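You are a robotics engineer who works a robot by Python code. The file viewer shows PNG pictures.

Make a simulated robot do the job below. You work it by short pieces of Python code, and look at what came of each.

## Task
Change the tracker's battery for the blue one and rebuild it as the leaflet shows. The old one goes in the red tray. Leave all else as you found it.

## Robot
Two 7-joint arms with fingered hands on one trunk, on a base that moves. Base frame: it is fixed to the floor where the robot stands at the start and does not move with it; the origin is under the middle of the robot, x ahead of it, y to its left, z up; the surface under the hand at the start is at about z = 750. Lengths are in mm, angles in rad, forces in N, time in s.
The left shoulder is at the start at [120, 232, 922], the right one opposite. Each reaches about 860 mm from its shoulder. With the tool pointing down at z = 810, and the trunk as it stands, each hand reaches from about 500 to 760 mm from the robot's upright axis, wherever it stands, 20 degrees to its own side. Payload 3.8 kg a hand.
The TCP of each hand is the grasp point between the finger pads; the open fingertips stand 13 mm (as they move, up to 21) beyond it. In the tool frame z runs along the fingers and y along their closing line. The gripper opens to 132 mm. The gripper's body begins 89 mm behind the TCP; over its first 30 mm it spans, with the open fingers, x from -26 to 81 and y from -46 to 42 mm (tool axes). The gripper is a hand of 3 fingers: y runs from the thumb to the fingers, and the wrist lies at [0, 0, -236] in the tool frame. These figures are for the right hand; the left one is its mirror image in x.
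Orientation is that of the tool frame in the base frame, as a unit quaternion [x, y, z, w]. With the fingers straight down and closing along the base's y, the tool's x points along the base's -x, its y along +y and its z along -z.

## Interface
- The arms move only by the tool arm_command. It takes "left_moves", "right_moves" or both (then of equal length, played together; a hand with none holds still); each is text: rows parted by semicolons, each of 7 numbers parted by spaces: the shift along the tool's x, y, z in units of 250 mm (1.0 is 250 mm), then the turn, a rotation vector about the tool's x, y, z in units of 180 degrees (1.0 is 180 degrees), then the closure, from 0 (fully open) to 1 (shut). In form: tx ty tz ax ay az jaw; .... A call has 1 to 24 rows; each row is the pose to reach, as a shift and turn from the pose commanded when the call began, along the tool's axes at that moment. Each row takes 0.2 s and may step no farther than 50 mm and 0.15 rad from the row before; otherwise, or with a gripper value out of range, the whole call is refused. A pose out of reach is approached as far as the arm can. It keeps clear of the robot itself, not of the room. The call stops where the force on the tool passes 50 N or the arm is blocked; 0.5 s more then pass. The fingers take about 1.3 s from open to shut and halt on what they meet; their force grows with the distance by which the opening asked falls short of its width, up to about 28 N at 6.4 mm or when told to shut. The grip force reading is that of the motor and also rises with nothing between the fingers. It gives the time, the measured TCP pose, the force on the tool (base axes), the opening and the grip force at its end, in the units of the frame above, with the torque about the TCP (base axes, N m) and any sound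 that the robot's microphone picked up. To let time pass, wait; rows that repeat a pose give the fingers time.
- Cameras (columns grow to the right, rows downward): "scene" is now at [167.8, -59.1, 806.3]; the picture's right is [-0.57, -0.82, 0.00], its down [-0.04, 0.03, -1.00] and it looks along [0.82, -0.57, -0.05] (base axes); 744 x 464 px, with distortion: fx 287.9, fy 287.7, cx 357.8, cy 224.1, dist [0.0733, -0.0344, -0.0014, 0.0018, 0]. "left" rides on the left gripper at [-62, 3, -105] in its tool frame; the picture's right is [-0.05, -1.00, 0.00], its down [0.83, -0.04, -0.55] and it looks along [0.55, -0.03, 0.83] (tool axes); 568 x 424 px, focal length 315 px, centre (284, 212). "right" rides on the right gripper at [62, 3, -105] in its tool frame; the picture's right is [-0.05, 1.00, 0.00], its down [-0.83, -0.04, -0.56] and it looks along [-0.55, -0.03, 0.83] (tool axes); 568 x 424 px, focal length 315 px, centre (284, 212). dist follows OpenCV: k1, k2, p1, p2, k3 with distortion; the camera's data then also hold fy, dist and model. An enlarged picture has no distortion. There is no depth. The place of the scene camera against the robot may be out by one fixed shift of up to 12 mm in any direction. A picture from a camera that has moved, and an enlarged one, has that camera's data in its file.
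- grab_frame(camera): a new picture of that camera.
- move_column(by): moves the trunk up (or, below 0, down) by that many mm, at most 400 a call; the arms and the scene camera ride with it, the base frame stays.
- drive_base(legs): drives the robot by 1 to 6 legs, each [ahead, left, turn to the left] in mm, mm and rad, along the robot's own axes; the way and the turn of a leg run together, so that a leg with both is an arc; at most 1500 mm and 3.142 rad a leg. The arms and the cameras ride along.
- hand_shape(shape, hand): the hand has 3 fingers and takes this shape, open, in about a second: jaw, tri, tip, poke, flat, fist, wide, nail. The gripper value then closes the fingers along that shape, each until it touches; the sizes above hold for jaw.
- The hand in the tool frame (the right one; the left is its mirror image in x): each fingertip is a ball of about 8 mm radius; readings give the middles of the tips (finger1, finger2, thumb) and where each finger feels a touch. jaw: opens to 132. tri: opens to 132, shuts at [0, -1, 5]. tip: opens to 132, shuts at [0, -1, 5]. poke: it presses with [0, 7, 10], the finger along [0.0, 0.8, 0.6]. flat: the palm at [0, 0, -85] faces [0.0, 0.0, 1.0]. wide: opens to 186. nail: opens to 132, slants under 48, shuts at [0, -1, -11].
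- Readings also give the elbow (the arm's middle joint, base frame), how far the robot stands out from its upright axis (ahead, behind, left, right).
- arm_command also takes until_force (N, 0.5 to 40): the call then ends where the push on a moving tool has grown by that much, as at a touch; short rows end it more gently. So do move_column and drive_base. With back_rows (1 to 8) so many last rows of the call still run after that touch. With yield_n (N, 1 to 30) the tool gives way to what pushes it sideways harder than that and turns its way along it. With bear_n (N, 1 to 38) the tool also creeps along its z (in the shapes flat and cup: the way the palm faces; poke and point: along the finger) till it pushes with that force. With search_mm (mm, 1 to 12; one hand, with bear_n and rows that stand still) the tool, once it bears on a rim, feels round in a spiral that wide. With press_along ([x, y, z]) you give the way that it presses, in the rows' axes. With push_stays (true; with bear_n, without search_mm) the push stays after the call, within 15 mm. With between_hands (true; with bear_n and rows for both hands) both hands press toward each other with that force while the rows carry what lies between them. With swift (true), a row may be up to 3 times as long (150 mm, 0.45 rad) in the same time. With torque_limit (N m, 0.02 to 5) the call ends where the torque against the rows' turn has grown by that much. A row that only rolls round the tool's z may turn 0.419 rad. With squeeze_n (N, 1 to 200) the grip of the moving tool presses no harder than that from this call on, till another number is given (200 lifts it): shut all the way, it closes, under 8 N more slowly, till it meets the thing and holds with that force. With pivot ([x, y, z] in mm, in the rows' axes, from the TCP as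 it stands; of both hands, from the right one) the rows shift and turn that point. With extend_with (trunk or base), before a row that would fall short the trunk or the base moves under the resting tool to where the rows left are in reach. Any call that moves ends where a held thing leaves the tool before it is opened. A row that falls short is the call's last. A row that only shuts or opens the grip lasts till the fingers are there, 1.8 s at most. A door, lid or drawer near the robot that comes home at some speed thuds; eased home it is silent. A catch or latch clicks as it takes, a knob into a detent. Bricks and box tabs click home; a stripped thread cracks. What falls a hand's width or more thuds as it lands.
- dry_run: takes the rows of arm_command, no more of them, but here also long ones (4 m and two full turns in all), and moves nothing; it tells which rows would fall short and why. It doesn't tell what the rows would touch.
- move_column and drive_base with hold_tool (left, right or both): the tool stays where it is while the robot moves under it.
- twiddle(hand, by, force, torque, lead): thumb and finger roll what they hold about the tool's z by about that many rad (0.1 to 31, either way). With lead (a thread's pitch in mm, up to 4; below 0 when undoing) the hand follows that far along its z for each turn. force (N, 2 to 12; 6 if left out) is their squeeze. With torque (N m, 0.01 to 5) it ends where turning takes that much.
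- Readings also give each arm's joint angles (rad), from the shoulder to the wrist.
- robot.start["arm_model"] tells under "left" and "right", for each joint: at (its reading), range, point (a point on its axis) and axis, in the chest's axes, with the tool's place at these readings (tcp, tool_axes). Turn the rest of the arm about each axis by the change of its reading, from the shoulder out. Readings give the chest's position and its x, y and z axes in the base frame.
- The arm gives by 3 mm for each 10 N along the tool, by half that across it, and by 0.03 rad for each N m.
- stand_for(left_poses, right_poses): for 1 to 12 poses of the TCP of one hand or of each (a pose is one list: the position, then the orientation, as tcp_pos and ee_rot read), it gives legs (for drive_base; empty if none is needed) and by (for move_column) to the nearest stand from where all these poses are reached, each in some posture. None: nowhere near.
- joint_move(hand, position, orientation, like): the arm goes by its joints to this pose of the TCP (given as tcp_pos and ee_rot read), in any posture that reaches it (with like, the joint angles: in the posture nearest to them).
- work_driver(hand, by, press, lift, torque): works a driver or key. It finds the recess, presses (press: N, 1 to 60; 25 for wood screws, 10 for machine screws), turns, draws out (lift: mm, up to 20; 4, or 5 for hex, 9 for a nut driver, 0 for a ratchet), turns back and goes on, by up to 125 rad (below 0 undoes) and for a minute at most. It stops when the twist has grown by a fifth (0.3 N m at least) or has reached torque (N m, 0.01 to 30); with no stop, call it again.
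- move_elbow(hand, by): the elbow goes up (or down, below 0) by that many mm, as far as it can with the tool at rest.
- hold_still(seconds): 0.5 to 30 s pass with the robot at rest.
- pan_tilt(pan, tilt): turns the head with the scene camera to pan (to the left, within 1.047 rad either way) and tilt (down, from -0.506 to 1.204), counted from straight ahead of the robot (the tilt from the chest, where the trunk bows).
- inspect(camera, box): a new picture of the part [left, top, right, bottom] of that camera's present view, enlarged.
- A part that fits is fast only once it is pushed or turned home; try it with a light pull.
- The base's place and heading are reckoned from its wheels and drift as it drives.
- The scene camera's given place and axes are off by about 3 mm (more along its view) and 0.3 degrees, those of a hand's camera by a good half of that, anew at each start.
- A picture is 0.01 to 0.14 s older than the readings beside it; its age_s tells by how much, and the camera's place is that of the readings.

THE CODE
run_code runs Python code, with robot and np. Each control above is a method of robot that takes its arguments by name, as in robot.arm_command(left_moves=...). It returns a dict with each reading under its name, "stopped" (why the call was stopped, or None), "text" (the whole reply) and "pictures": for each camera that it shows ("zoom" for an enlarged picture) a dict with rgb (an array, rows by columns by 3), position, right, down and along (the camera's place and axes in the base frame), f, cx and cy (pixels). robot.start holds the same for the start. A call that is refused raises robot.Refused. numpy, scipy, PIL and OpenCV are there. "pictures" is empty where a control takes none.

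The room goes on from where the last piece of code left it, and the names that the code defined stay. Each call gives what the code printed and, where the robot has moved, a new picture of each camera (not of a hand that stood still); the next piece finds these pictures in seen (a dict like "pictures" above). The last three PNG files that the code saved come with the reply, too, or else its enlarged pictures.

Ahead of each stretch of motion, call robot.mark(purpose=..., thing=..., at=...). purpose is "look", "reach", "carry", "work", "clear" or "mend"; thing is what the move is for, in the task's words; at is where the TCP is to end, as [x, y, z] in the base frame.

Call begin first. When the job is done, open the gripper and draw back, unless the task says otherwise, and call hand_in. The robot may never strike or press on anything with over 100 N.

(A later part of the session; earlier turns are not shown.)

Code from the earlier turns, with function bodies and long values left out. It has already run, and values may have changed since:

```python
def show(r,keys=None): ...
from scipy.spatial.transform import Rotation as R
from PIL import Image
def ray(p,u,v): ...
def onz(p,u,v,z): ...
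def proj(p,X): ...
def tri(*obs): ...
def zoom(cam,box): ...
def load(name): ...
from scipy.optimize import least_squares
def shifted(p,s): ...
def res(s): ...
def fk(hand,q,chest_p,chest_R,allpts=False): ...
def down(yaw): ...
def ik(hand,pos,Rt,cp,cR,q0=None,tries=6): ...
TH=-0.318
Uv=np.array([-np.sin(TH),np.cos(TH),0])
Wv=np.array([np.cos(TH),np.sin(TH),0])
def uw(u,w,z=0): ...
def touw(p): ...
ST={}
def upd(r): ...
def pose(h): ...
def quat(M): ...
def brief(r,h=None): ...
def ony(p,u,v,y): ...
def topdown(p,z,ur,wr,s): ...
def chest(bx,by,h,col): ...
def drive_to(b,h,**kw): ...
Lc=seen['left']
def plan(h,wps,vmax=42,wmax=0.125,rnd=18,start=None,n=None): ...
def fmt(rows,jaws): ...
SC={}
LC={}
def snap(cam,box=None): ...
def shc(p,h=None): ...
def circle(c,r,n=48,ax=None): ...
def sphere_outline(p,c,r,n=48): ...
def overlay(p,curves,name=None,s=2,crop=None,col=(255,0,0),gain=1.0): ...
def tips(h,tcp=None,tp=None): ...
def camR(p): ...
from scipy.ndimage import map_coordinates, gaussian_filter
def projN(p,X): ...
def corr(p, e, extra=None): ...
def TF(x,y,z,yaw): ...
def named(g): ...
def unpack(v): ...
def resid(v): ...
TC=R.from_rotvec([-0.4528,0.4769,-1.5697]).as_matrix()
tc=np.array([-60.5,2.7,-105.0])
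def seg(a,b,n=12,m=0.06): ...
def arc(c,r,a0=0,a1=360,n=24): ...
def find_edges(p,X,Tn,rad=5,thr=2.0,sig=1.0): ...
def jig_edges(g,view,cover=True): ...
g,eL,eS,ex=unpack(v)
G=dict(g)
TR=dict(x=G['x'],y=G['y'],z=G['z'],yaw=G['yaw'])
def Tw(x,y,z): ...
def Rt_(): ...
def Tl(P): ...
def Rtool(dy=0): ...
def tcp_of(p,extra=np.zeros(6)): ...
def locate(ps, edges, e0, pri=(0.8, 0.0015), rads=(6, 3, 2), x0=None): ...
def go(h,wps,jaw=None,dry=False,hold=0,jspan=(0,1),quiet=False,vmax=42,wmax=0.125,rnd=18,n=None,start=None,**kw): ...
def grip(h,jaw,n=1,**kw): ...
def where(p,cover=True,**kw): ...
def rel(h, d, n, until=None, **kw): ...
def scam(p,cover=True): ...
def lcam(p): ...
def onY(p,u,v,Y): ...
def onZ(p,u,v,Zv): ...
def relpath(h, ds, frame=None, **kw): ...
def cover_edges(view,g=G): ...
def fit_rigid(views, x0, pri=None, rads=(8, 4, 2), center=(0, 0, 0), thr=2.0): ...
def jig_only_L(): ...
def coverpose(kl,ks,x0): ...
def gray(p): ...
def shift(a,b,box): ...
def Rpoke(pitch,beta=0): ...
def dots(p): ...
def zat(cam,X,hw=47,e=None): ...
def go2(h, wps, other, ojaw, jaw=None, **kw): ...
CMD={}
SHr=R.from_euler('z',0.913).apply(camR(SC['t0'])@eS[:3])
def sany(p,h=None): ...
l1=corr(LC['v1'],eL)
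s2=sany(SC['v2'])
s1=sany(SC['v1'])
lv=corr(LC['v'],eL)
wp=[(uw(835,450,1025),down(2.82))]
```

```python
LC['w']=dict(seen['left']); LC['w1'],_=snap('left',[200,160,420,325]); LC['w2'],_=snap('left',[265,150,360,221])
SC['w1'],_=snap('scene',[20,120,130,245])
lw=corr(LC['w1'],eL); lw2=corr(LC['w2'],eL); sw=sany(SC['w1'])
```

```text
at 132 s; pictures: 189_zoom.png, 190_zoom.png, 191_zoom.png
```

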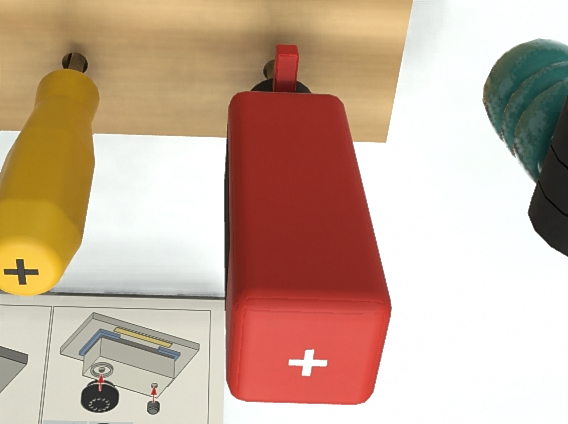

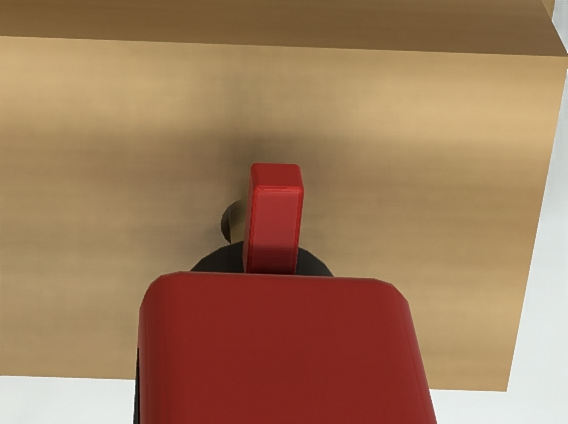

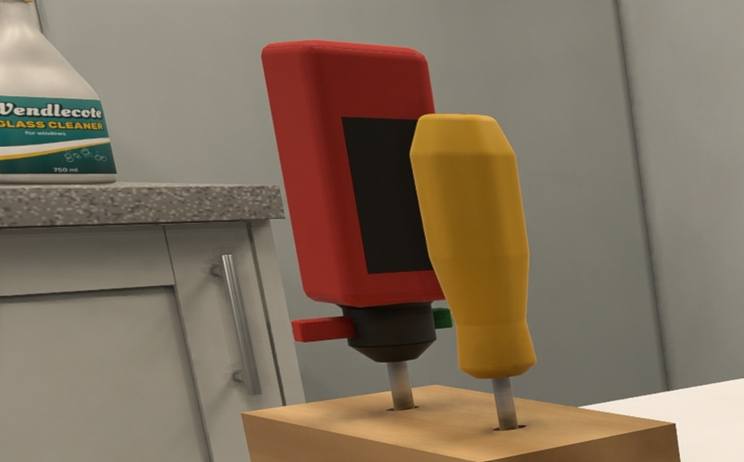

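```python
for n,o in dict(top=[(lw,308,362),(sw,346,44)],hole=[(lw2,247,224),(sw,403,408)],barRed=[(lw2,277,176),(sw,297,331)],yhole=[(lw,74,63),(sw,509,428)],ytop=[(lw,21,272),(sw,453,115)],blockFLtop=[(lw2,567,56),(sw,242,414)]).items():
    X,e=tri(*o); print(n,X,touw(X),np.round(e,1))
def onu(p,u_,v_,uu):
    o,d=ray(p,u_,v_); return touw(o+d*(uu-o@Uv)/(d@Uv))
def onw(p,u_,v_,ww):
    o,d=ray(p,u_,v_); return touw(o+d*(ww-o@Wv)/(d@Wv))
print('top face',[touw(onz(lw,*uv,982)) for uv in [(232,310),(390,315),(232,392),(372,400),(310,297),(300,404)]])
print('pad',[onu(sw,*uv,832) for uv in [(342,117),(368,274),(432,271)]])
print('green end',onu(sw,451,318,850),'red end',onu(sw,297,331,850),'neck',[onu(sw,*uv,850) for uv in [(345,320),(434,320),(395,361),(390,303)]])
print('bar width',[touw(onz(lw2,*uv,871)) for uv in [(251,188),(303,189)]])
```

```text
top [797.95 647.65 986.02] [864.67 555.44 986.02] [2.1 2.1]
hole [795.75 649.14 831.06] [865.4  552.89 831.06] [1.5 1.5]
barRed [767.17 658.07 869.67] [864.95 522.95 869.67] [1.7 1.7]
yhole [769.8  568.69 830.85] [780.87 553.39 830.85] [1.5 1.5]
ytop [770.7  571.15 956.39] [783.49 553.48 956.39] [1.1 1.1]
blockFLtop [778.69 709.85 830.33] [917.73 517.7  830.33] [1.7 1.7]
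top face [array([844.15, 538.26, 982.  ]), array([885.08, 538.14, 982.  ]), array([846.11, 570.34, 982.  ]), array([885.71, 571.93, 982.  ]), array([863.67, 532.69, 982.  ]), array([865.63, 574.6 , 982.  ])]
pad [array([832.  , 539.04, 956.56]), array([832.  , 538.16, 894.22]), array([832.  , 559.36, 893.65])]
green end [850.   570.73 870.98] red end [850.   519.54 872.02] neck [array([850.  , 534.86, 874.58]), array([850.  , 564.53, 870.86]), array([850.  , 548.62, 855.06]), array([850.  , 550.46, 879.95])]
bar width [array([861.27, 522.7 , 871.  ]), array([869.37, 522.48, 871.  ])]
at 132 s; pictures: none, as the robot has not moved
```

```python
YD=TH+np.pi/2
robot.mark(purpose='reach',thing='power driver',at=uw(865,554,1012).tolist())
wp=[(uw(865,554,1012),down(YD))]
go('left',wp,dry=True)
r=go('left',wp,jaw=0.52)
LC['x'],_=snap('left'); LC['x1'],_=snap('left',[190,10,390,260]); SC['x1'],_=snap('scene',[0,70,150,245])
```

```text
16 rows every row is in reach
left fingertips at the last pose, as now bent (base frame): [[751.0, 676.0, 1007.0], [743.0, 654.0, 1007.0], [845.0, 633.0, 1008.0]]
t=135.6 stopped=None
 left: p=[796.1, 649.8, 1012.9] yaw=1.260 z=[-0.004, -0.001, -1.0] F=[-0.5, -0.3, -0.5] T=[-0.04, -0.01, 0.0] w=62.3 gf=0.1 q=[1.789, 2.136, -1.199, 1.093, -1.332, 1.848, -0.379]
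  left joints allow a turn about the tool's z of: [2.618, -3.316]
  err [-0.58  1.39  0.9 ] [-0.0007, 0.0044, 0.007] in tracker [-966.42 -481.59  244.79] tips [[-12.4, 40.6, 5.2], [12.3, 39.5, 4.6], [-0.2, -40.5, 3.8]] chest z 1050.4
at 136 s; pictures: scene, left, 195_zoom.png, 196_zoom.png
```

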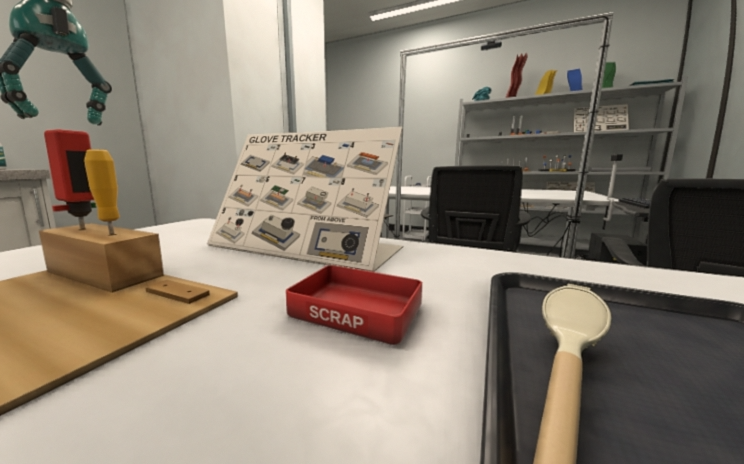

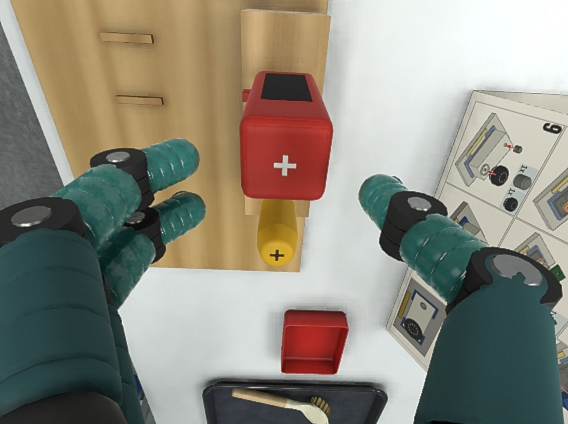

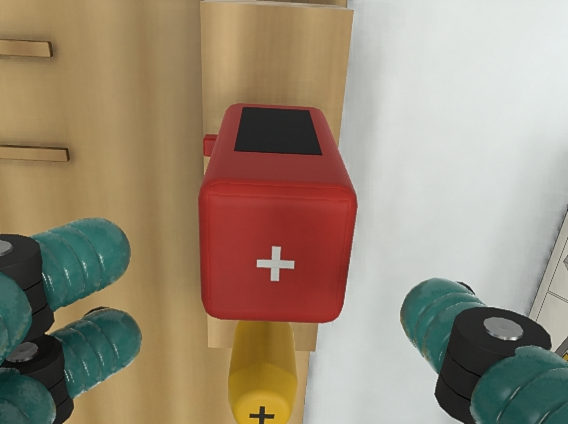

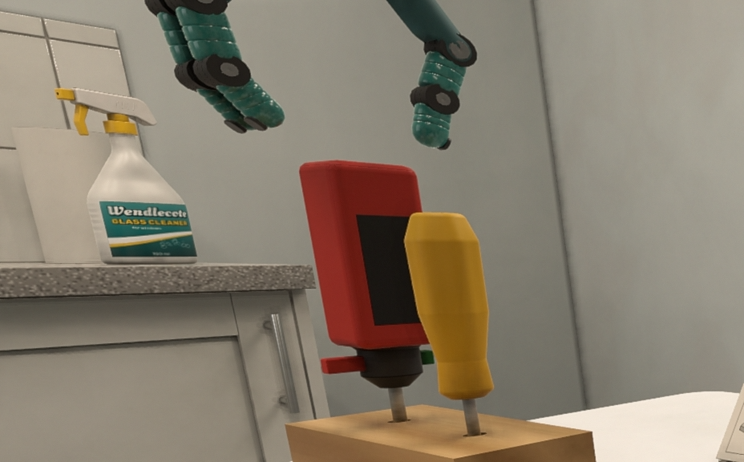

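```python
lx=corr(LC['x1'],eL)
X,e=tri((lw,308,362),(lx,275.5,264)); print('top',X,touw(X),e); DT=X
X,e=tri((lw,21,272),(lx,262,415)); print('ytop',touw(X),e)
X,e=tri((lw2,567,56),(lx,201,2)); print('block corner',touw(X),e)
pt,Mt=tcp_of(LC['x1']); print('tcp by camera',touw(pt),'read',touw(pose('left')[0]))
print('top edges',[touw(onz(lx,*uv,DT[2]-2.5)) for uv in [(199,215),(202,300),(357,215),(347,300),(230,321),(320,322)]])
print('pad',[onu(lx,*uv,touw(DT)[0]+21) for uv in [(234,151),(323,155),(243,108),(309,110)]])
X,e=tri((lw2,277,176),(lx,204,144)); print('bar',touw(X),e)
```

```text
top [794.94 649.78 985.62] [865.76 551.92 985.62] [0.9719982274663653, 0.9719982274665183]
ytop [784.84 551.56 955.6 ] [1.2305773113671268, 1.2305773113671579]
block corner [918.65 515.67 830.11] [0.7536829657145391, 0.7536829657144412]
tcp by camera [ 866.69  550.1  1011.9 ] read [ 866.14  553.01 1012.9 ]
top edges [array([878.16, 531.08, 983.12]), array([853.14, 531.42, 983.12]), array([880.49, 571.59, 983.12]), array([855.49, 572.39, 983.12]), array([846.6 , 539.42, 983.12]), array([847.76, 565.54, 983.12])]
pad [array([886.76, 538.07, 952.67]), array([886.76, 564.6 , 951.22]), array([886.76, 537.72, 888.11]), array([886.76, 564.16, 883.85])]
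bar [866.32 520.63 869.24] [1.1983975130365028, 1.1983975130364355]
at 136 s; pictures: none, as the robot has not moved
```

```python
RD=down(YD+0.018)
robot.mark(purpose='reach',thing='power driver',at=uw(865.8,551.1,901).tolist())
r=go('left',[(uw(865.8,551.1,985),RD),(uw(865.8,551.1,910),RD)],start=(pt,Mt),vmax=24,rnd=6)
r=rel('left',[0,0,-12],8,until=2.5); print(touw(pose('left')[0]))
LC['y'],_=snap('left',[190,10,390,260]); SC['y'],_=snap('scene',[0,70,150,245])
```

```text
t=137.6 stopped=None
 left: p=[794.9, 647.8, 910.1] yaw=1.267 z=[0.002, 0.001, -1.0] F=[-0.1, -0.2, -0.3] T=[-0.01, 0.0, -0.02] w=62.5 gf=0.0 q=[1.782, 2.192, -1.545, 1.286, -1.185, 1.496, -0.339]
  left joints allow a turn about the tool's z of: [2.618, -3.316]
  err [ 0.72 -2.28  0.1 ] [0.0012, -0.0016, -0.0038] in tracker [-964.09 -481.57  141.99] tips [[-12.4, 40.6, 5.2], [12.3, 39.5, 4.6], [-0.2, -40.5, 3.8]] chest z 1050.9
t=139.5 stopped=None
 left: p=[795.0, 647.8, 898.3] yaw=1.267 z=[0.002, 0.001, -1.0] F=[0.4, 0.0, -0.5] T=[0.01, -0.01, -0.02] w=62.5 gf=0.1 q=[1.773, 2.189, -1.569, 1.299, -1.175, 1.461, -0.339]
  left joints allow a turn about the tool's z of: [2.618, -3.316]
  in tracker [-964.14 -481.48  130.19]
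[863.89 552.59 898.3 ]
at 140 s; pictures: scene, left, 200_zoom.png, 201_zoom.png
```

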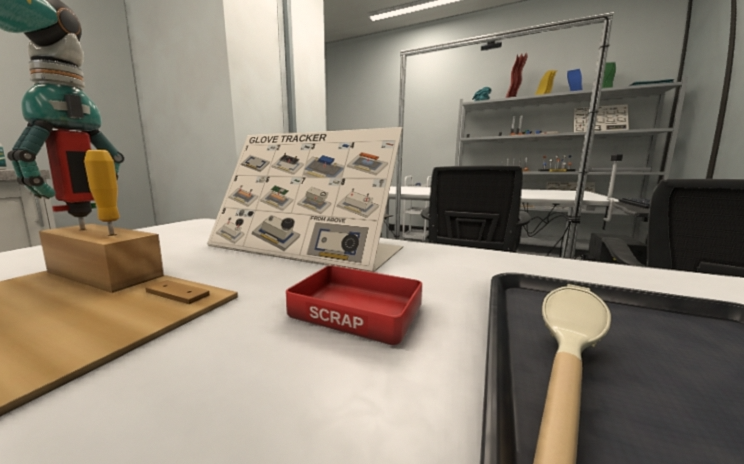

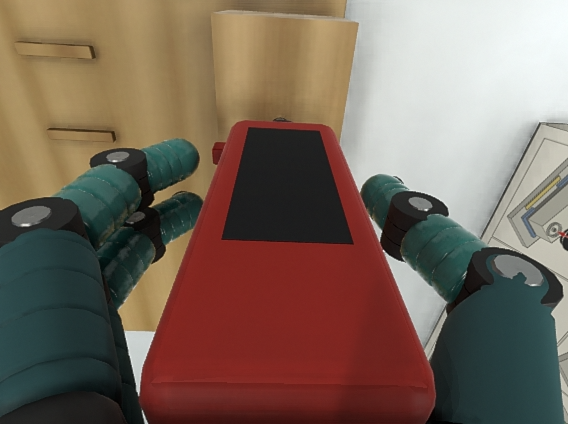

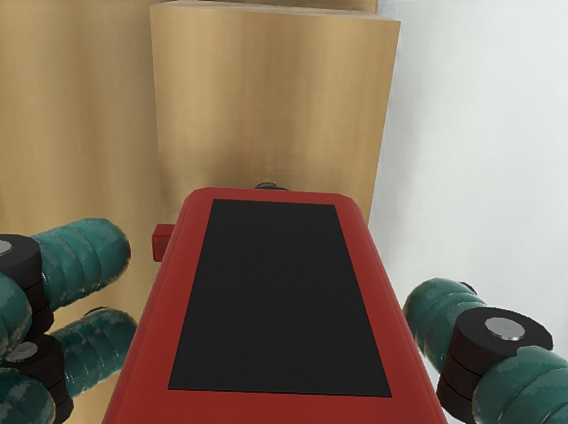

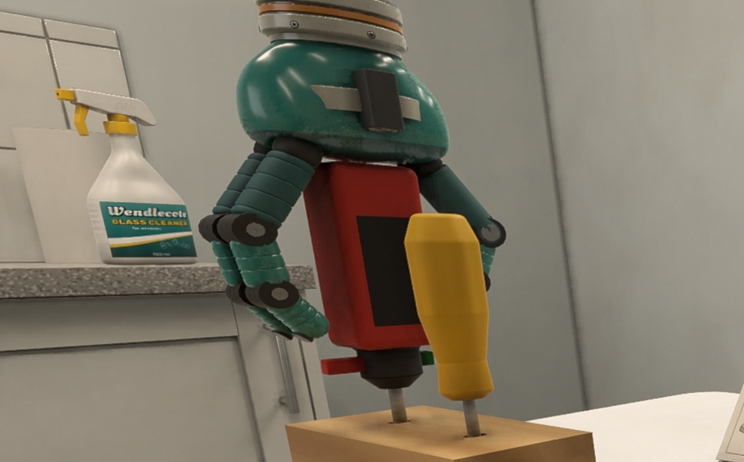

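```python
def toolcam(p):
    # the left camera in the tool frame, with this picture's own f, cx, cy
    q=dict(p); q['position']=tc+TC@eL[:3]; M=TC@R.from_rotvec(eL[3:]).as_matrix(); q['right'],q['down'],q['along']=M.T; return q
def drv_edges(PW,PZ0,PZ1,HB=20.5):
    E=[seg((-HB,-PW,PZ0),(-HB,-PW,PZ1),24,.03),seg((-HB,PW,PZ0),(-HB,PW,PZ1),24,.03),seg((-HB,-PW,PZ0),(-HB,PW,PZ0),12),seg((-HB,-PW,PZ1),(-HB,PW,PZ1),10)]
    return np.vstack([e[0] for e in E]),np.vstack([e[1] for e in E])
def padpnp(p,corners,PW=13.3,PH=65.0,x0=None):
    q=toolcam(p); Xp=np.array([(-20.5,PW,PH/2),(-20.5,-PW,PH/2),(-20.5,PW,-PH/2),(-20.5,-PW,-PH/2)])
    f=least_squares(lambda x:(projN(q,Xp@R.from_rotvec(x[3:]).as_matrix().T+x[:3])-np.array(corners)).ravel(),[0,0,-20,0,0,0]); return f.x,f.fun
for PH in (60,63,66): print(PH,padpnp(LC['y'],[(213,199),(335,205),(168,389),(391,397)],PH=PH))
robot.mark(purpose='work',thing='power driver: grip',at=pose('left')[0].tolist())
r=grip('left',1.0,squeeze_n=200)
LC['z'],_=snap('left',[190,10,390,260]); SC['z'],_=snap('scene',[0,70,150,245])
```

```text
60 (array([ -2.19,   0.06, -22.92,  -0.01,  -0.04,   0.01]), array([-2.18, -0.03,  2.22,  0.36,  0.55,  0.  , -0.57, -0.19]))
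63 (array([ -1.76,   0.01, -21.99,  -0.01,  -0.02,   0.  ]), array([-0.6 , -0.05,  0.62,  0.13,  0.14,  0.03, -0.15, -0.07]))
66 (array([ -1.33,  -0.03, -21.  ,  -0.01,  -0.  ,   0.  ]), array([ 0.9 , -0.05, -0.91, -0.07, -0.21,  0.04,  0.21,  0.02]))
t=141.0 stopped=None
 left: p=[795.0, 648.0, 898.0] yaw=1.267 z=[0.002, 0.001, -1.0] F=[-0.3, 0.1, -0.1] T=[-0.02, 0.01, 0.02] w=35.8 gf=27.8 q=[1.773, 2.189, -1.569, 1.299, -1.175, 1.461, -0.339]
  left_touch: [[-12.6, 21.4, 5.7], [11.3, 22.2, 4.5], [0.4, -19.6, 4.0]] | left joints allow a turn about the tool's z of: [2.618, -3.316]
  tips [[-11.6, 26.2, 5.3], [12.9, 26.7, 4.9], [0.5, -25.3, 4.5]]
at 141 s; pictures: scene, left, 204_zoom.png, 205_zoom.png
```

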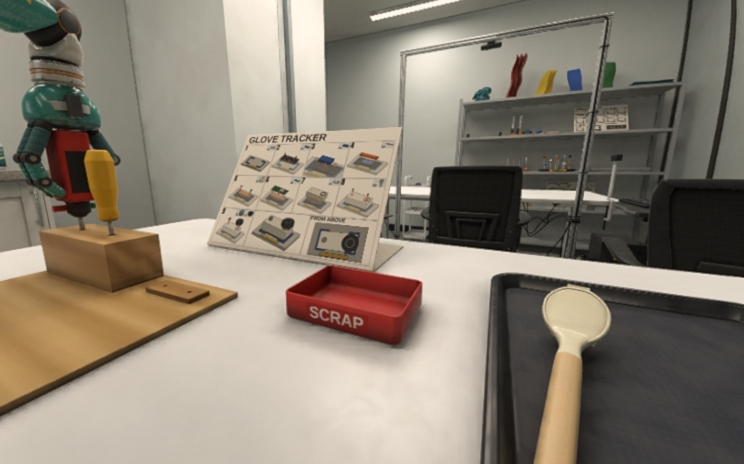

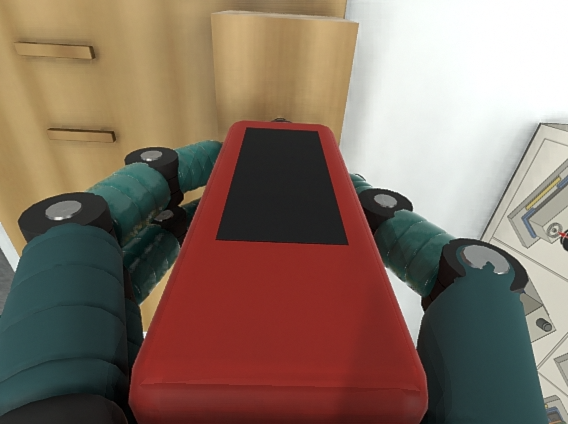

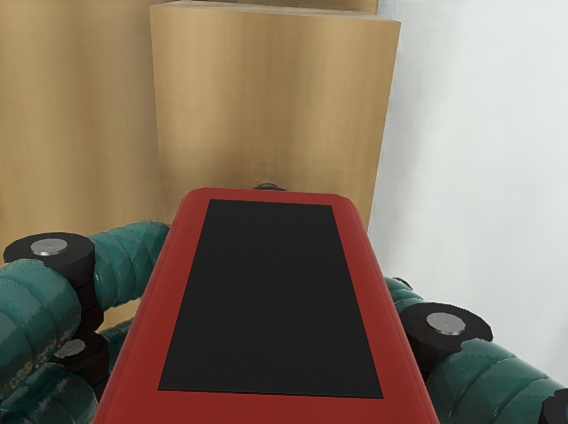

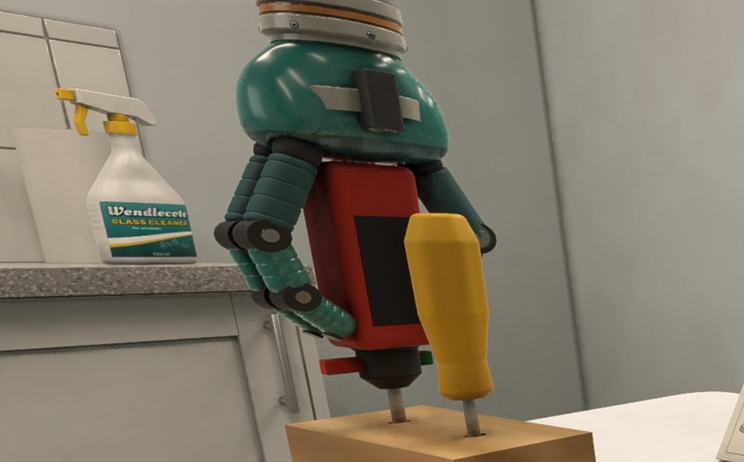

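```python
DRV_HOME=dict(tcp=pose('left'),cam=tcp_of(LC['z']),base=list(ST['robot x, y, heading']),pic=LC['z'],q=ST['left_joint angles'])
robot.mark(purpose='carry',thing='power driver out of its block',at=uw(865,552,985).tolist())
p0,M0=CMD['left']
r=go('left',[(p0+[0,0,85],M0)],vmax=17)
LC['A'],_=snap('left',[190,10,390,260]); LC['A2'],_=snap('left',[236,70,331,141]); SC['A'],_=snap('scene',[10,130,140,245])
```

```text
t=143.0 stopped=None
 left: p=[795.3, 647.6, 982.4] yaw=1.267 z=[0.002, 0.001, -1.0] F=[0.7, 0.6, -2.4] T=[-0.02, 0.0, 0.0] w=35.9 gf=27.9 q=[1.812, 2.169, -1.319, 1.171, -1.283, 1.745, -0.349]
  left_touch: [[-12.0, 21.8, 4.9], [11.9, 22.0, 5.0], [0.2, -19.7, 3.2]] | left joints allow a turn about the tool's z of: [2.618, -3.316]
  err [ 1.12 -2.48 -0.6 ] [0.0012, -0.0016, -0.0038] in tracker [-964.13 -481.12  214.29] tips [[-11.6, 26.2, 5.3], [12.9, 26.7, 4.9], [1.3, -25.1, 4.4]] chest z 1050.0
at 143 s; pictures: scene, left, 208_zoom.png, 209_zoom.png, 210_zoom.png
```

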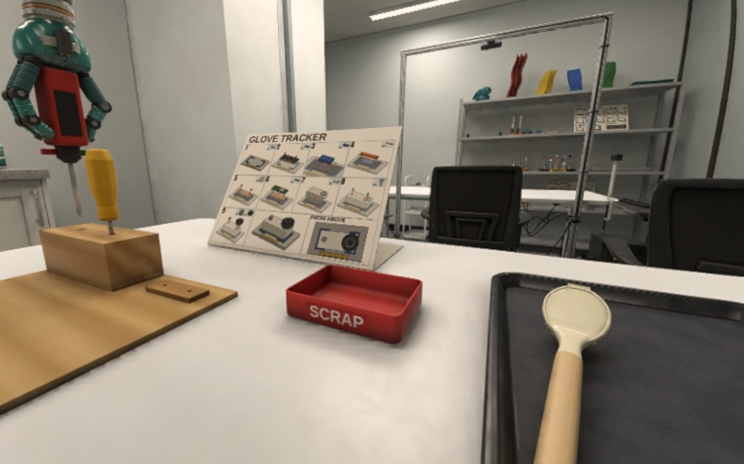

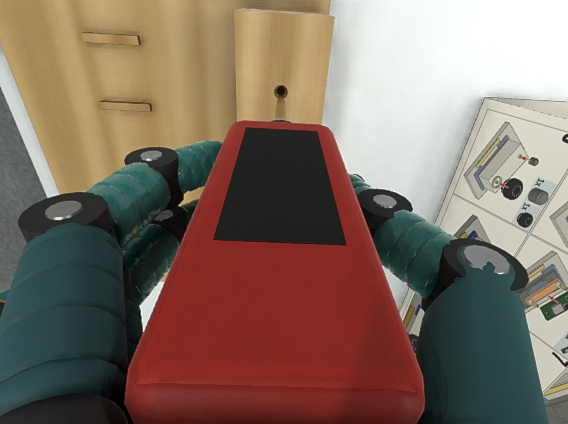

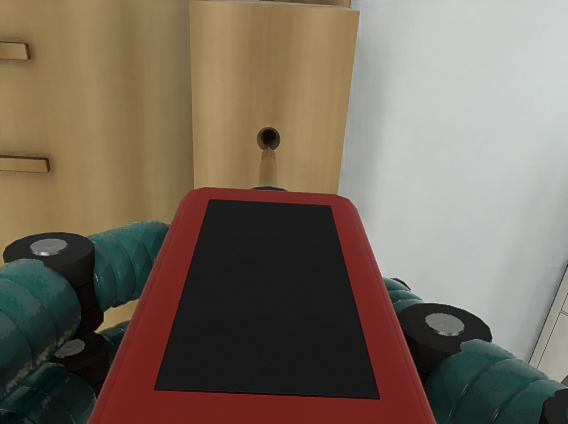

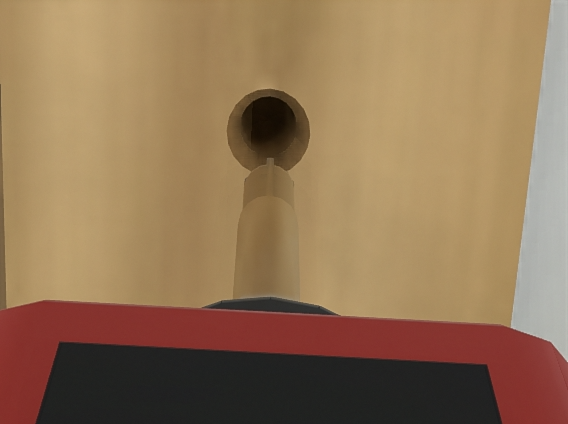

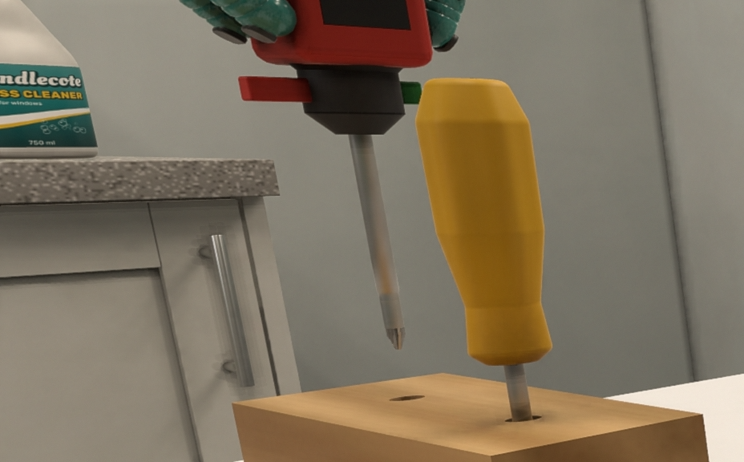

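```python
print('table edge w',[touw(onz(corr(LC['x'],eL),*uv,752)) for uv in [(1,22),(60,198)]])
print(padpnp(LC['A'],[(209,199),(331,205),(154,390),(379,399)],PH=64))
sA=sany(SC['A']); lA=corr(LC['A2'],eL)
X,e=tri((lA,269,161),(sA,399,350)); ptA,MtA=tcp_of(LC['A2']); print('tip',touw(X),e,'in tool',MtA.T@(X-ptA))
X2,e=tri((lA,268.5,131),(sA,407,398)); print('hole',touw(X2),e,'in tool',MtA.T@(X2-ptA))
BLOCK_HOLE=X2
def toolray(p,u,v,z):
    o,d=ray(toolcam(p),u,v); return o+d*(z-o[2])/d[2]
for z in (132,134,136): print(toolray(LC['A2'],269,161,z))
```

```text
table edge w [array([893.86, 269.79, 752.  ]), array([689.27, 258.88, 752.  ])]
(array([ -1.71,   1.16, -22.1 ,   0.  ,  -0.01,   0.  ]), array([-0.36, -0.06,  0.38,  0.11,  0.08,  0.03, -0.09, -0.06]))
tip [867.84 553.28 851.11] [1.9018799140860159, 1.9018799140860034] in tool [ -2.78  -0.77 132.1 ]
hole [866.81 552.94 831.29] [1.621830888111781, 1.621830888111753] in tool [ -1.72  -0.42 151.92]
[ -3.53   1.   132.  ]
[ -3.03   0.98 134.  ]
[ -2.53   0.97 136.  ]
at 143 s; pictures: none, as the robot has not moved
```

```python
im=gaussian_filter(gray(LC['x']),0.7); q=corr(LC['x'],eL); P_=[]
for v in range(30,200,20):
    row=im[v,:75]; gq=np.diff(row); u=np.argmax(gq); P_.append(touw(onz(q,u+1,v+.5,750))); print(v,u,P_[-1])
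im=gaussian_filter(gray(Lc),0.7); q=corr(Lc,eL)
for u in (130,170,250,300,350):
    col=im[100:270,u]; gq=-np.diff(col); v=np.argmax(gq)+100; print(u,v,touw(onz(q,u+.5,v+1,750)))
q=corr(LC['x'],eL); print('mat',[touw(onz(q,*uv,762)) for uv in [(300,271),(152,267),(20,2)]])
print('mat at start',[touw(np.array(p)) for p in [(581.41,789.12,759),(469.55,450.04,759),(751.53,354.72,759)]])
```

```text
30 3 [886.31 268.02 750.  ]
50 11 [868.27 268.4  750.  ]
70 18 [848.97 267.74 750.  ]
90 26 [828.43 268.13 750.  ]
110 34 [806.45 268.55 750.  ]
130 42 [782.86 269.01 750.  ]
150 49 [757.4  268.27 750.  ]
170 57 [730.02 268.75 750.  ]
190 67 [700.55 271.93 750.  ]
130 249 [ 68.12 277.05 750.  ]
170 226 [-21.7  278.22 750.  ]
250 180 [-176.77  280.24  750.  ]
300 151 [-260.28  281.64  750.  ]
350 122 [-335.18  282.89  750.  ]
mat [array([581.89, 592.62, 762.  ]), array([577.42, 365.44, 762.  ]), array([912.27, 302.18, 762.  ])]
mat at start [array([931.34, 305.53, 759.  ]), array([574.29, 305.3 , 759.  ]), array([571.91, 602.94, 759.  ])]
at 143 s; pictures: none, as the robot has not moved
```

```python
robot.mark(purpose='carry',thing='power driver to the left screw',at=Tw(-45.5,0,215).tolist())
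wp=[(uw(858,475,988),RD),(uw(760,455,1000),RD),(uw(600,490,1005),down(1.45))]
go('left',wp,dry=True,rnd=25)
r=go('left',wp,rnd=25,vmax=36)
r=drive_to(uw(-8,124),TH-0.57); CMD={}; brief(r,'left'); print(touw(pose('left')[0]))
r=upd(robot.pan_tilt(pan=0.39,tilt=0.3))
SC['B'],_=snap('scene',[300,165,460,265])
```

```text
12 rows every row is in reach
left fingertips at the last pose, as now bent (base frame): [[628.0, 431.0, 1000.0], [625.0, 407.0, 1000.0], [678.0, 412.0, 1001.0]]
t=146.1 stopped=None
 left: p=[653.0, 414.6, 1005.2] yaw=1.443 z=[0.004, -0.005, -1.0] F=[0.3, 0.3, -3.0] T=[0.0, -0.03, 0.01] w=36.1 gf=27.7 q=[1.777, 2.374, -0.946, 2.169, -0.988, 1.703, 0.712]
  left_touch: [[-12.0, 21.8, 5.3], [11.9, 22.0, 4.6], [0.1, -20.3, 4.1]] | left joints allow a turn about the tool's z of: [3.84, -2.443]
  err [-0.03 -2.11  0.2 ] [-0.0045, -0.004, -0.0065] in tracker [-691.11 -480.64  237.09] tips [[-11.6, 26.2, 5.3], [12.9, 26.7, 4.9], [1.3, -25.1, 4.4]] chest z 1049.9
leg [  73.81 -208.07] -0.4149999999999999
at [114.0, -40.2, -0.892] wanted [115.28 -46.37] -0.8879999999999999
t=148.9 stopped=None
 left: p=[642.3, 3.2, 1004.9] yaw=1.027 z=[0.001, -0.006, -1.0] F=[0.3, 0.2, -2.0] T=[-0.03, 0.02, -0.02] w=36.1 gf=27.6 q=[1.777, 2.374, -0.946, 2.168, -0.988, 1.705, 0.712]
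  left_touch: [[-11.7, 21.9, 4.9], [11.7, 21.6, 5.3], [0.1, -19.7, 4.5]]
[ 203.87  609.1  1004.9 ]
at 150 s; pictures: scene, right, left, 216_zoom.png
```

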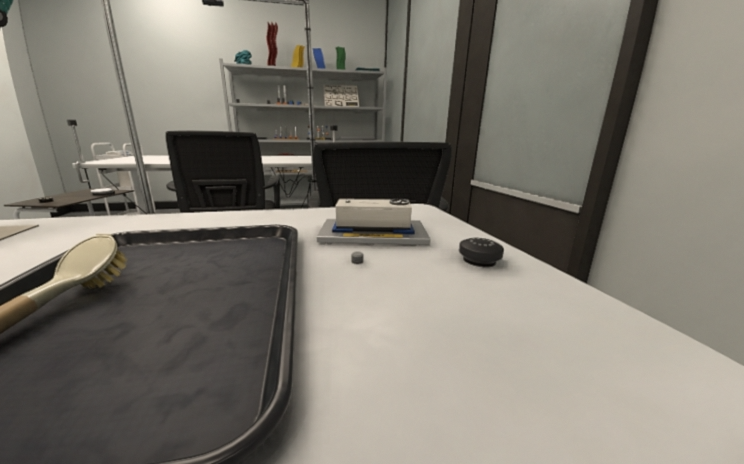

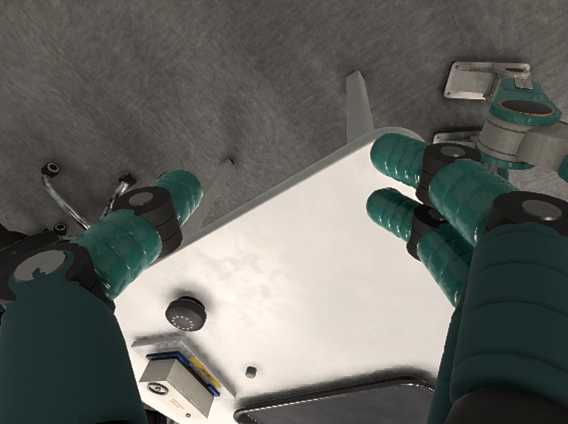

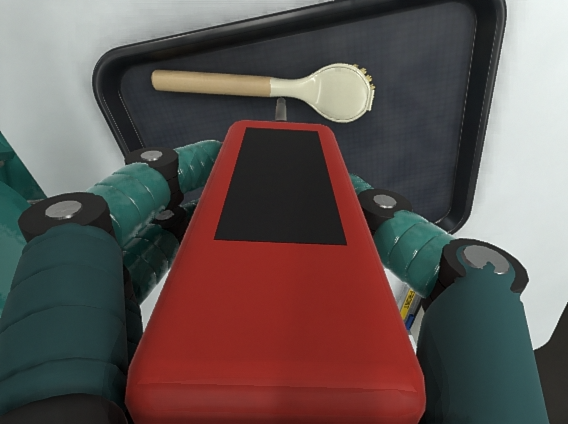

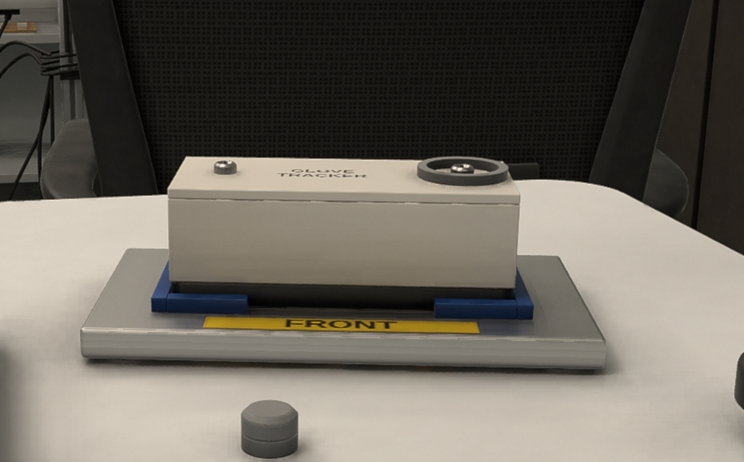

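```python
def reloc_scene(cover=True):
    p=zat('scene',Tw(0,0,25),62); q=corr(p,eS)
    x,W=fit_rigid([(q,jig_edges(G,'S',cover))],np.zeros(6),pri=[8,8,0.7,.001,.001,.02],rads=(25,14,8,4,2))
    o=W(np.zeros(3))[0]; TR.update(x=o[0],y=o[1],yaw=TR['yaw']+x[5]); print(TR)
    overlay(corr(p,eS),[w for w in W(jig_edges(G,'S',cover)[0])] if False else [Tw(*X) for X in jig_edges(G,'S',cover)[0][::2]],'ov.png',s=1.5)
    return p
p=reloc_scene()
TIP=np.array([-3.1,1.0,133.0])
def tcp_for_tip(P,M): return np.array(P)-M@TIP
wp=[(tcp_for_tip(Tw(-75,-20,100),Rtool()),Rtool()),(tcp_for_tip(Tw(-45.5,0,74),Rtool()),Rtool())]
go('left',wp,dry=True)
go('left',[(tcp_for_tip(Tw(45.5,0,85),Rtool()),Rtool())],dry=True)
go('left',[(uw(420,660,960),down(1.9)),(uw(617,554,945),down(2.4)),(uw(667,554,945),down(2.5))],dry=True)
```

```text
fit [-2.41, -1.98, -0.01] [-0.0006, -0.0001, -0.0016] n [157] rms 0.79
{'x': np.float64(701.0700520124852), 'y': np.float64(-422.72635611916826), 'z': np.float64(768.1148753096533), 'yaw': np.float64(-2.122445660690447)}
13 rows every row is in reach
left fingertips at the last pose, as now bent (base frame): [[707.0, -362.0, 970.0], [694.0, -383.0, 970.0], [745.0, -400.0, 971.0]]
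15 rows every row is in reach
left fingertips at the last pose, as now bent (base frame): [[659.0, -440.0, 981.0], [647.0, -460.0, 981.0], [697.0, -477.0, 982.0]]
17 rows left hand would fall short: row 10, 11, 12, 13, 14, 15, 16, 17 (row 10: joint 2, 6 at its end (1 is at the shoulder); short by 38.0 mm and 0.087 rad; another posture of the arm reaches the last pose; with extend_with the robot looks for a place from which the rows are in reach)
left fingertips at the last pose, as now bent (base frame): [[708.0, 446.0, 940.0], [727.0, 432.0, 940.0], [748.0, 481.0, 941.0]]
at 150 s; pictures: scene, ov.png
```

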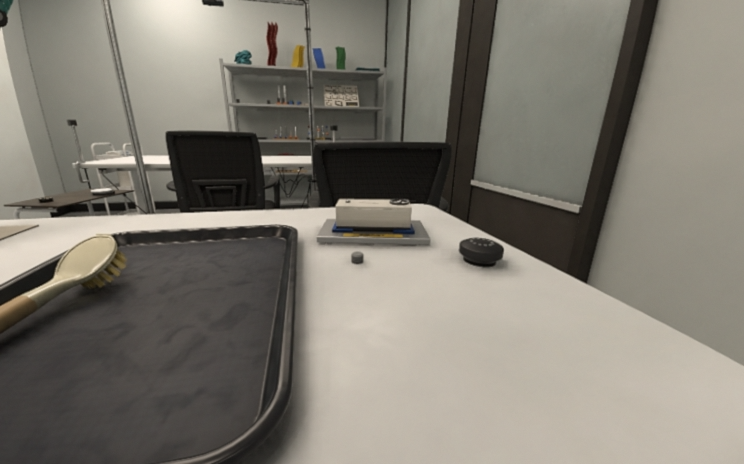

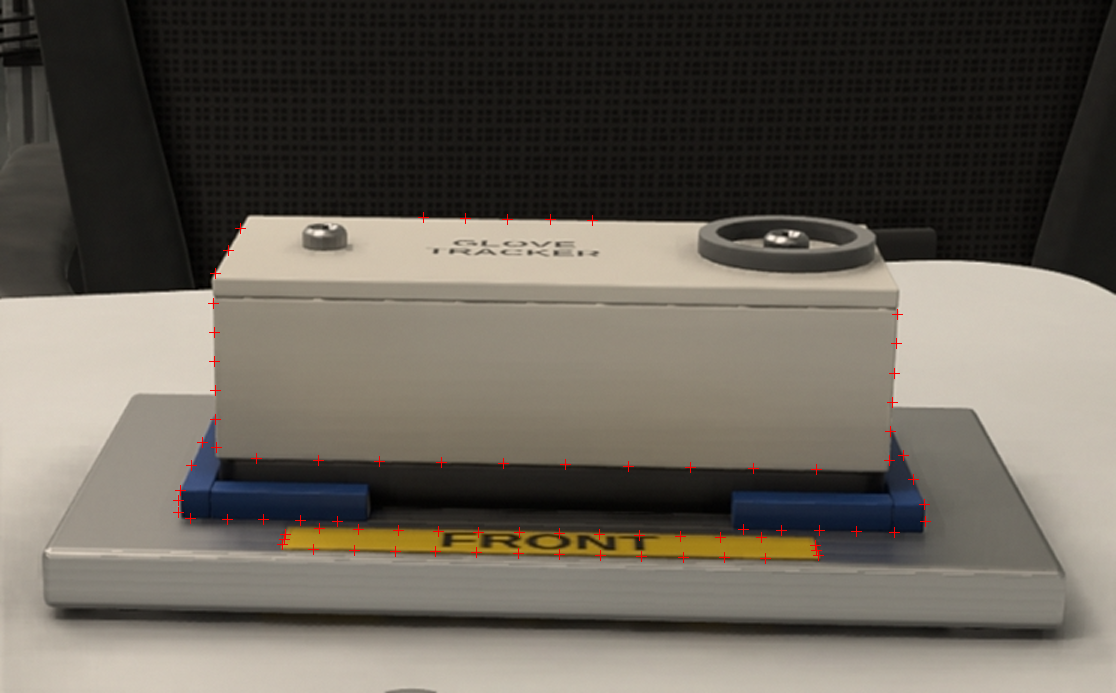

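```python
r=go('left',wp,vmax=38,rnd=20)
LC['C'],_=snap('left',[200,0,380,135]); LC['C2'],_=snap('left',[236,60,331,131]); SC['C']=zat('scene',Tw(-10,0,45),62)
```

```text
t=153.4 stopped=None
 left: p=[722.7, -386.5, 974.6] yaw=1.019 z=[0.0, 0.0, -1.0] F=[0.4, 0.0, -3.3] T=[0.0, -0.01, 0.0] w=36.3 gf=28.3 q=[2.192, 0.995, -1.29, 0.965, -1.45, 1.815, 0.819]
  left_touch: [[-11.7, 22.2, 4.3], [11.8, 22.1, 4.7], [-0.6, -19.3, 4.3]] | left joints allow a turn about the tool's z of: [3.665, -2.094]
  err [-1.44  0.64 -0.51] [0.0, 0.0, 0.0003] in tracker [-42.19  -0.56 206.49] tips [[-11.6, 26.2, 5.3], [12.9, 26.7, 4.9], [1.3, -25.1, 4.4]] chest z 1047.4
at 153 s; pictures: scene, left, 225_zoom.png, 226_zoom.png, 228_zoom.png
```

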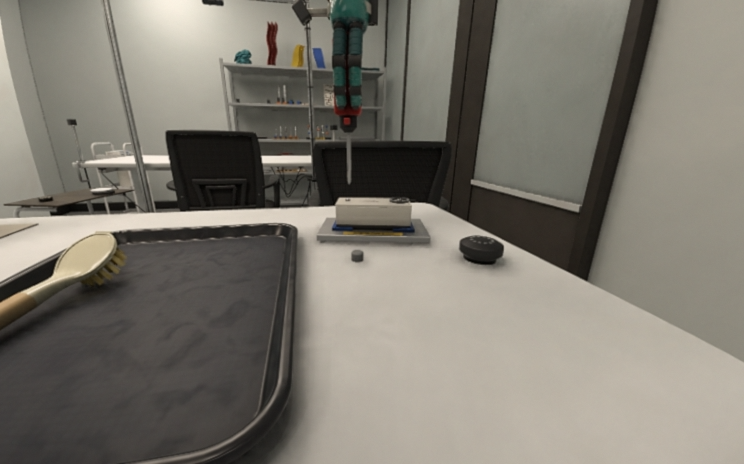

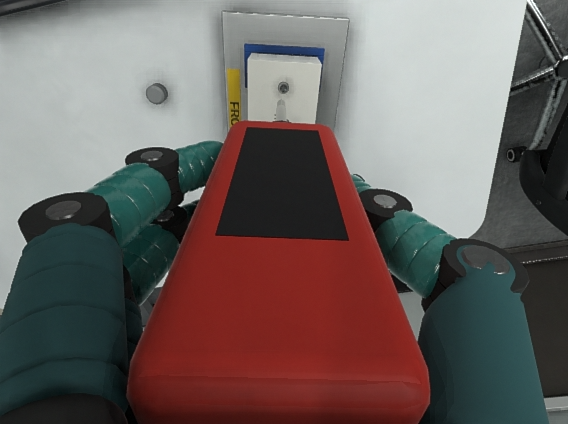

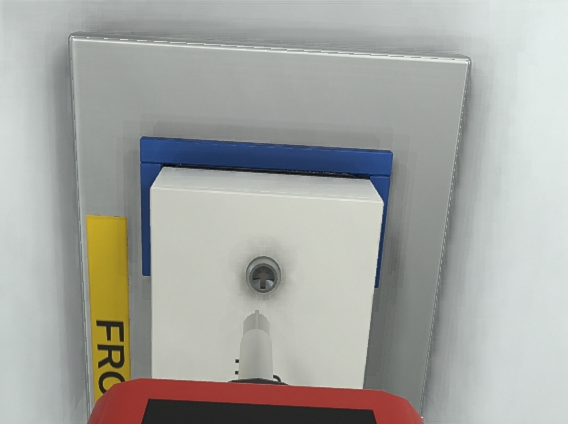

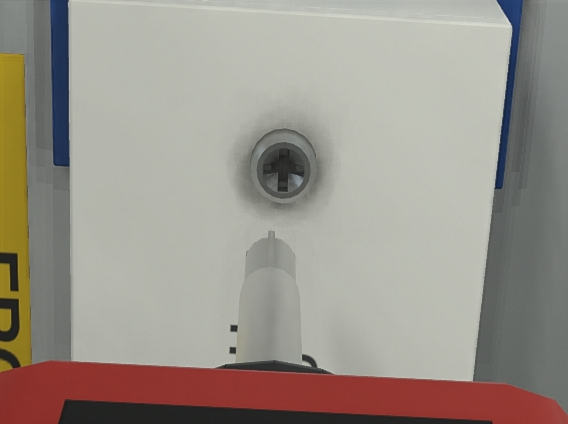

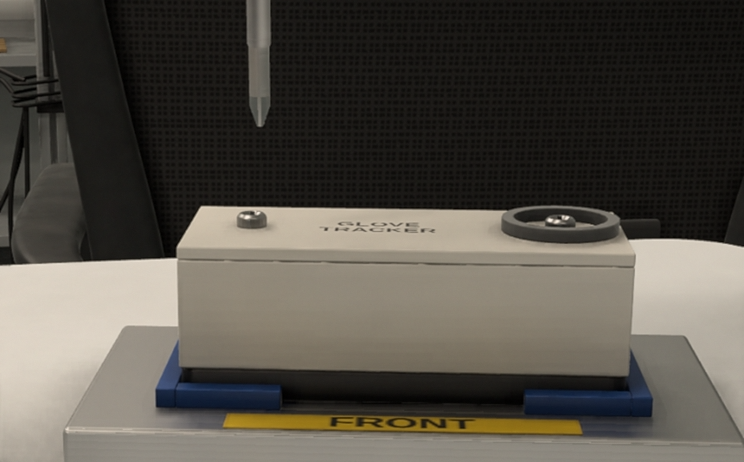

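```python
cur=where(LC['C']); LC['C2']['x']=LC['C']['x']; sC=scam(SC['C']); lC=lcam(LC['C2'])
Xt,e=tri((lC,271.5,236),(sC,260,127)); Xs,e2=tri((lC,283.5,169.5),(sC,252,214)); print('tip',Tl(Xt),e,'screw',Tl(Xs),e2)
TIP=cur[1].T@(Xt-cur[0]); print('TIP',TIP)
print(padpnp(snap('left',[190,10,390,260])[0],[(212,198),(334,204),(159,383),(384,391)],PH=64))
Image.fromarray(snap('left',[190,10,390,260])[0]['rgb']).save('ov.png')
```

```text
PnP tcp [-41.5   -0.79 205.43] rot [0.0003, 0.0005, 0.0006] | cam-read [-42.67  -1.1  207.02] | read [-42.19  -0.56 206.49] | n 112 rms 0.39
scene fit [0.12 0.12 0.06] 156 0.81
tip [-43.24  -1.32  75.29] [0.5331197709594804, 0.5331197709593529] screw [-45.53   0.05  49.3 ] [0.16441002257355547, 0.16441002257344278]
TIP [ -1.68   0.57 130.14]
(array([ -2.14,   0.46, -21.84,   0.  ,  -0.  ,  -0.  ]), array([-0.2 ,  0.22,  0.16, -0.2 ,  0.06, -0.15, -0.04,  0.14]))
at 153 s; pictures: ov.png
```

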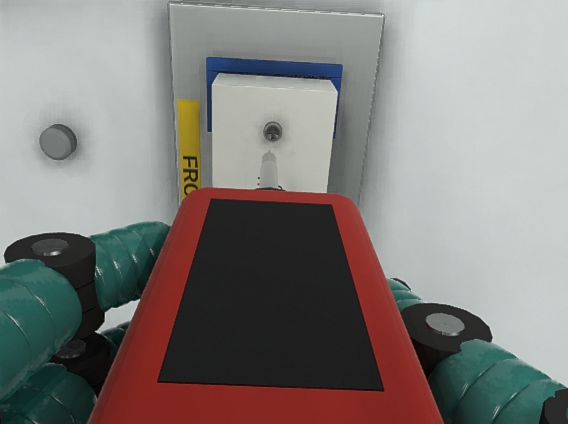

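```python
robot.mark(purpose='reach',thing='left screw',at=tcp_for_tip(Tw(-45.5,0.05,54.5),Rtool()).tolist())
r=go('left',[(tcp_for_tip(Tw(-45.5,0.05,54.5),Rtool()),Rtool())],start=cur,vmax=10)
LC['D'],_=snap('left',[236,60,331,131]); SC['D']=zat('scene',Tw(-10,0,45),62)
ov=np.hstack([LC['D']['rgb'],SC['D']['rgb'][:424]]); Image.fromarray(ov).save('ov.png')
```

```text
t=154.7 stopped=None
 left: p=[725.8, -385.8, 952.5] yaw=1.019 z=[0.0, 0.0, -1.0] F=[-0.6, -0.9, -3.1] T=[0.0, -0.01, 0.02] w=36.3 gf=28.1 q=[2.152, 1.009, -1.29, 1.0, -1.454, 1.777, 0.827]
  left_touch: [[-11.9, 22.0, 5.1], [11.6, 21.3, 5.0], [-0.3, -19.4, 3.7]] | left joints allow a turn about the tool's z of: [3.84, -2.094]
  err [ 1.24 -0.07 -0.25] [0.0, 0.0, 0.0003] in tracker [-44.41   1.71 184.39] tips [[-11.6, 26.2, 5.3], [12.9, 26.7, 4.9], [1.3, -25.1, 4.4]] chest z 1047.3
at 155 s; pictures: scene, left, ov.png
```

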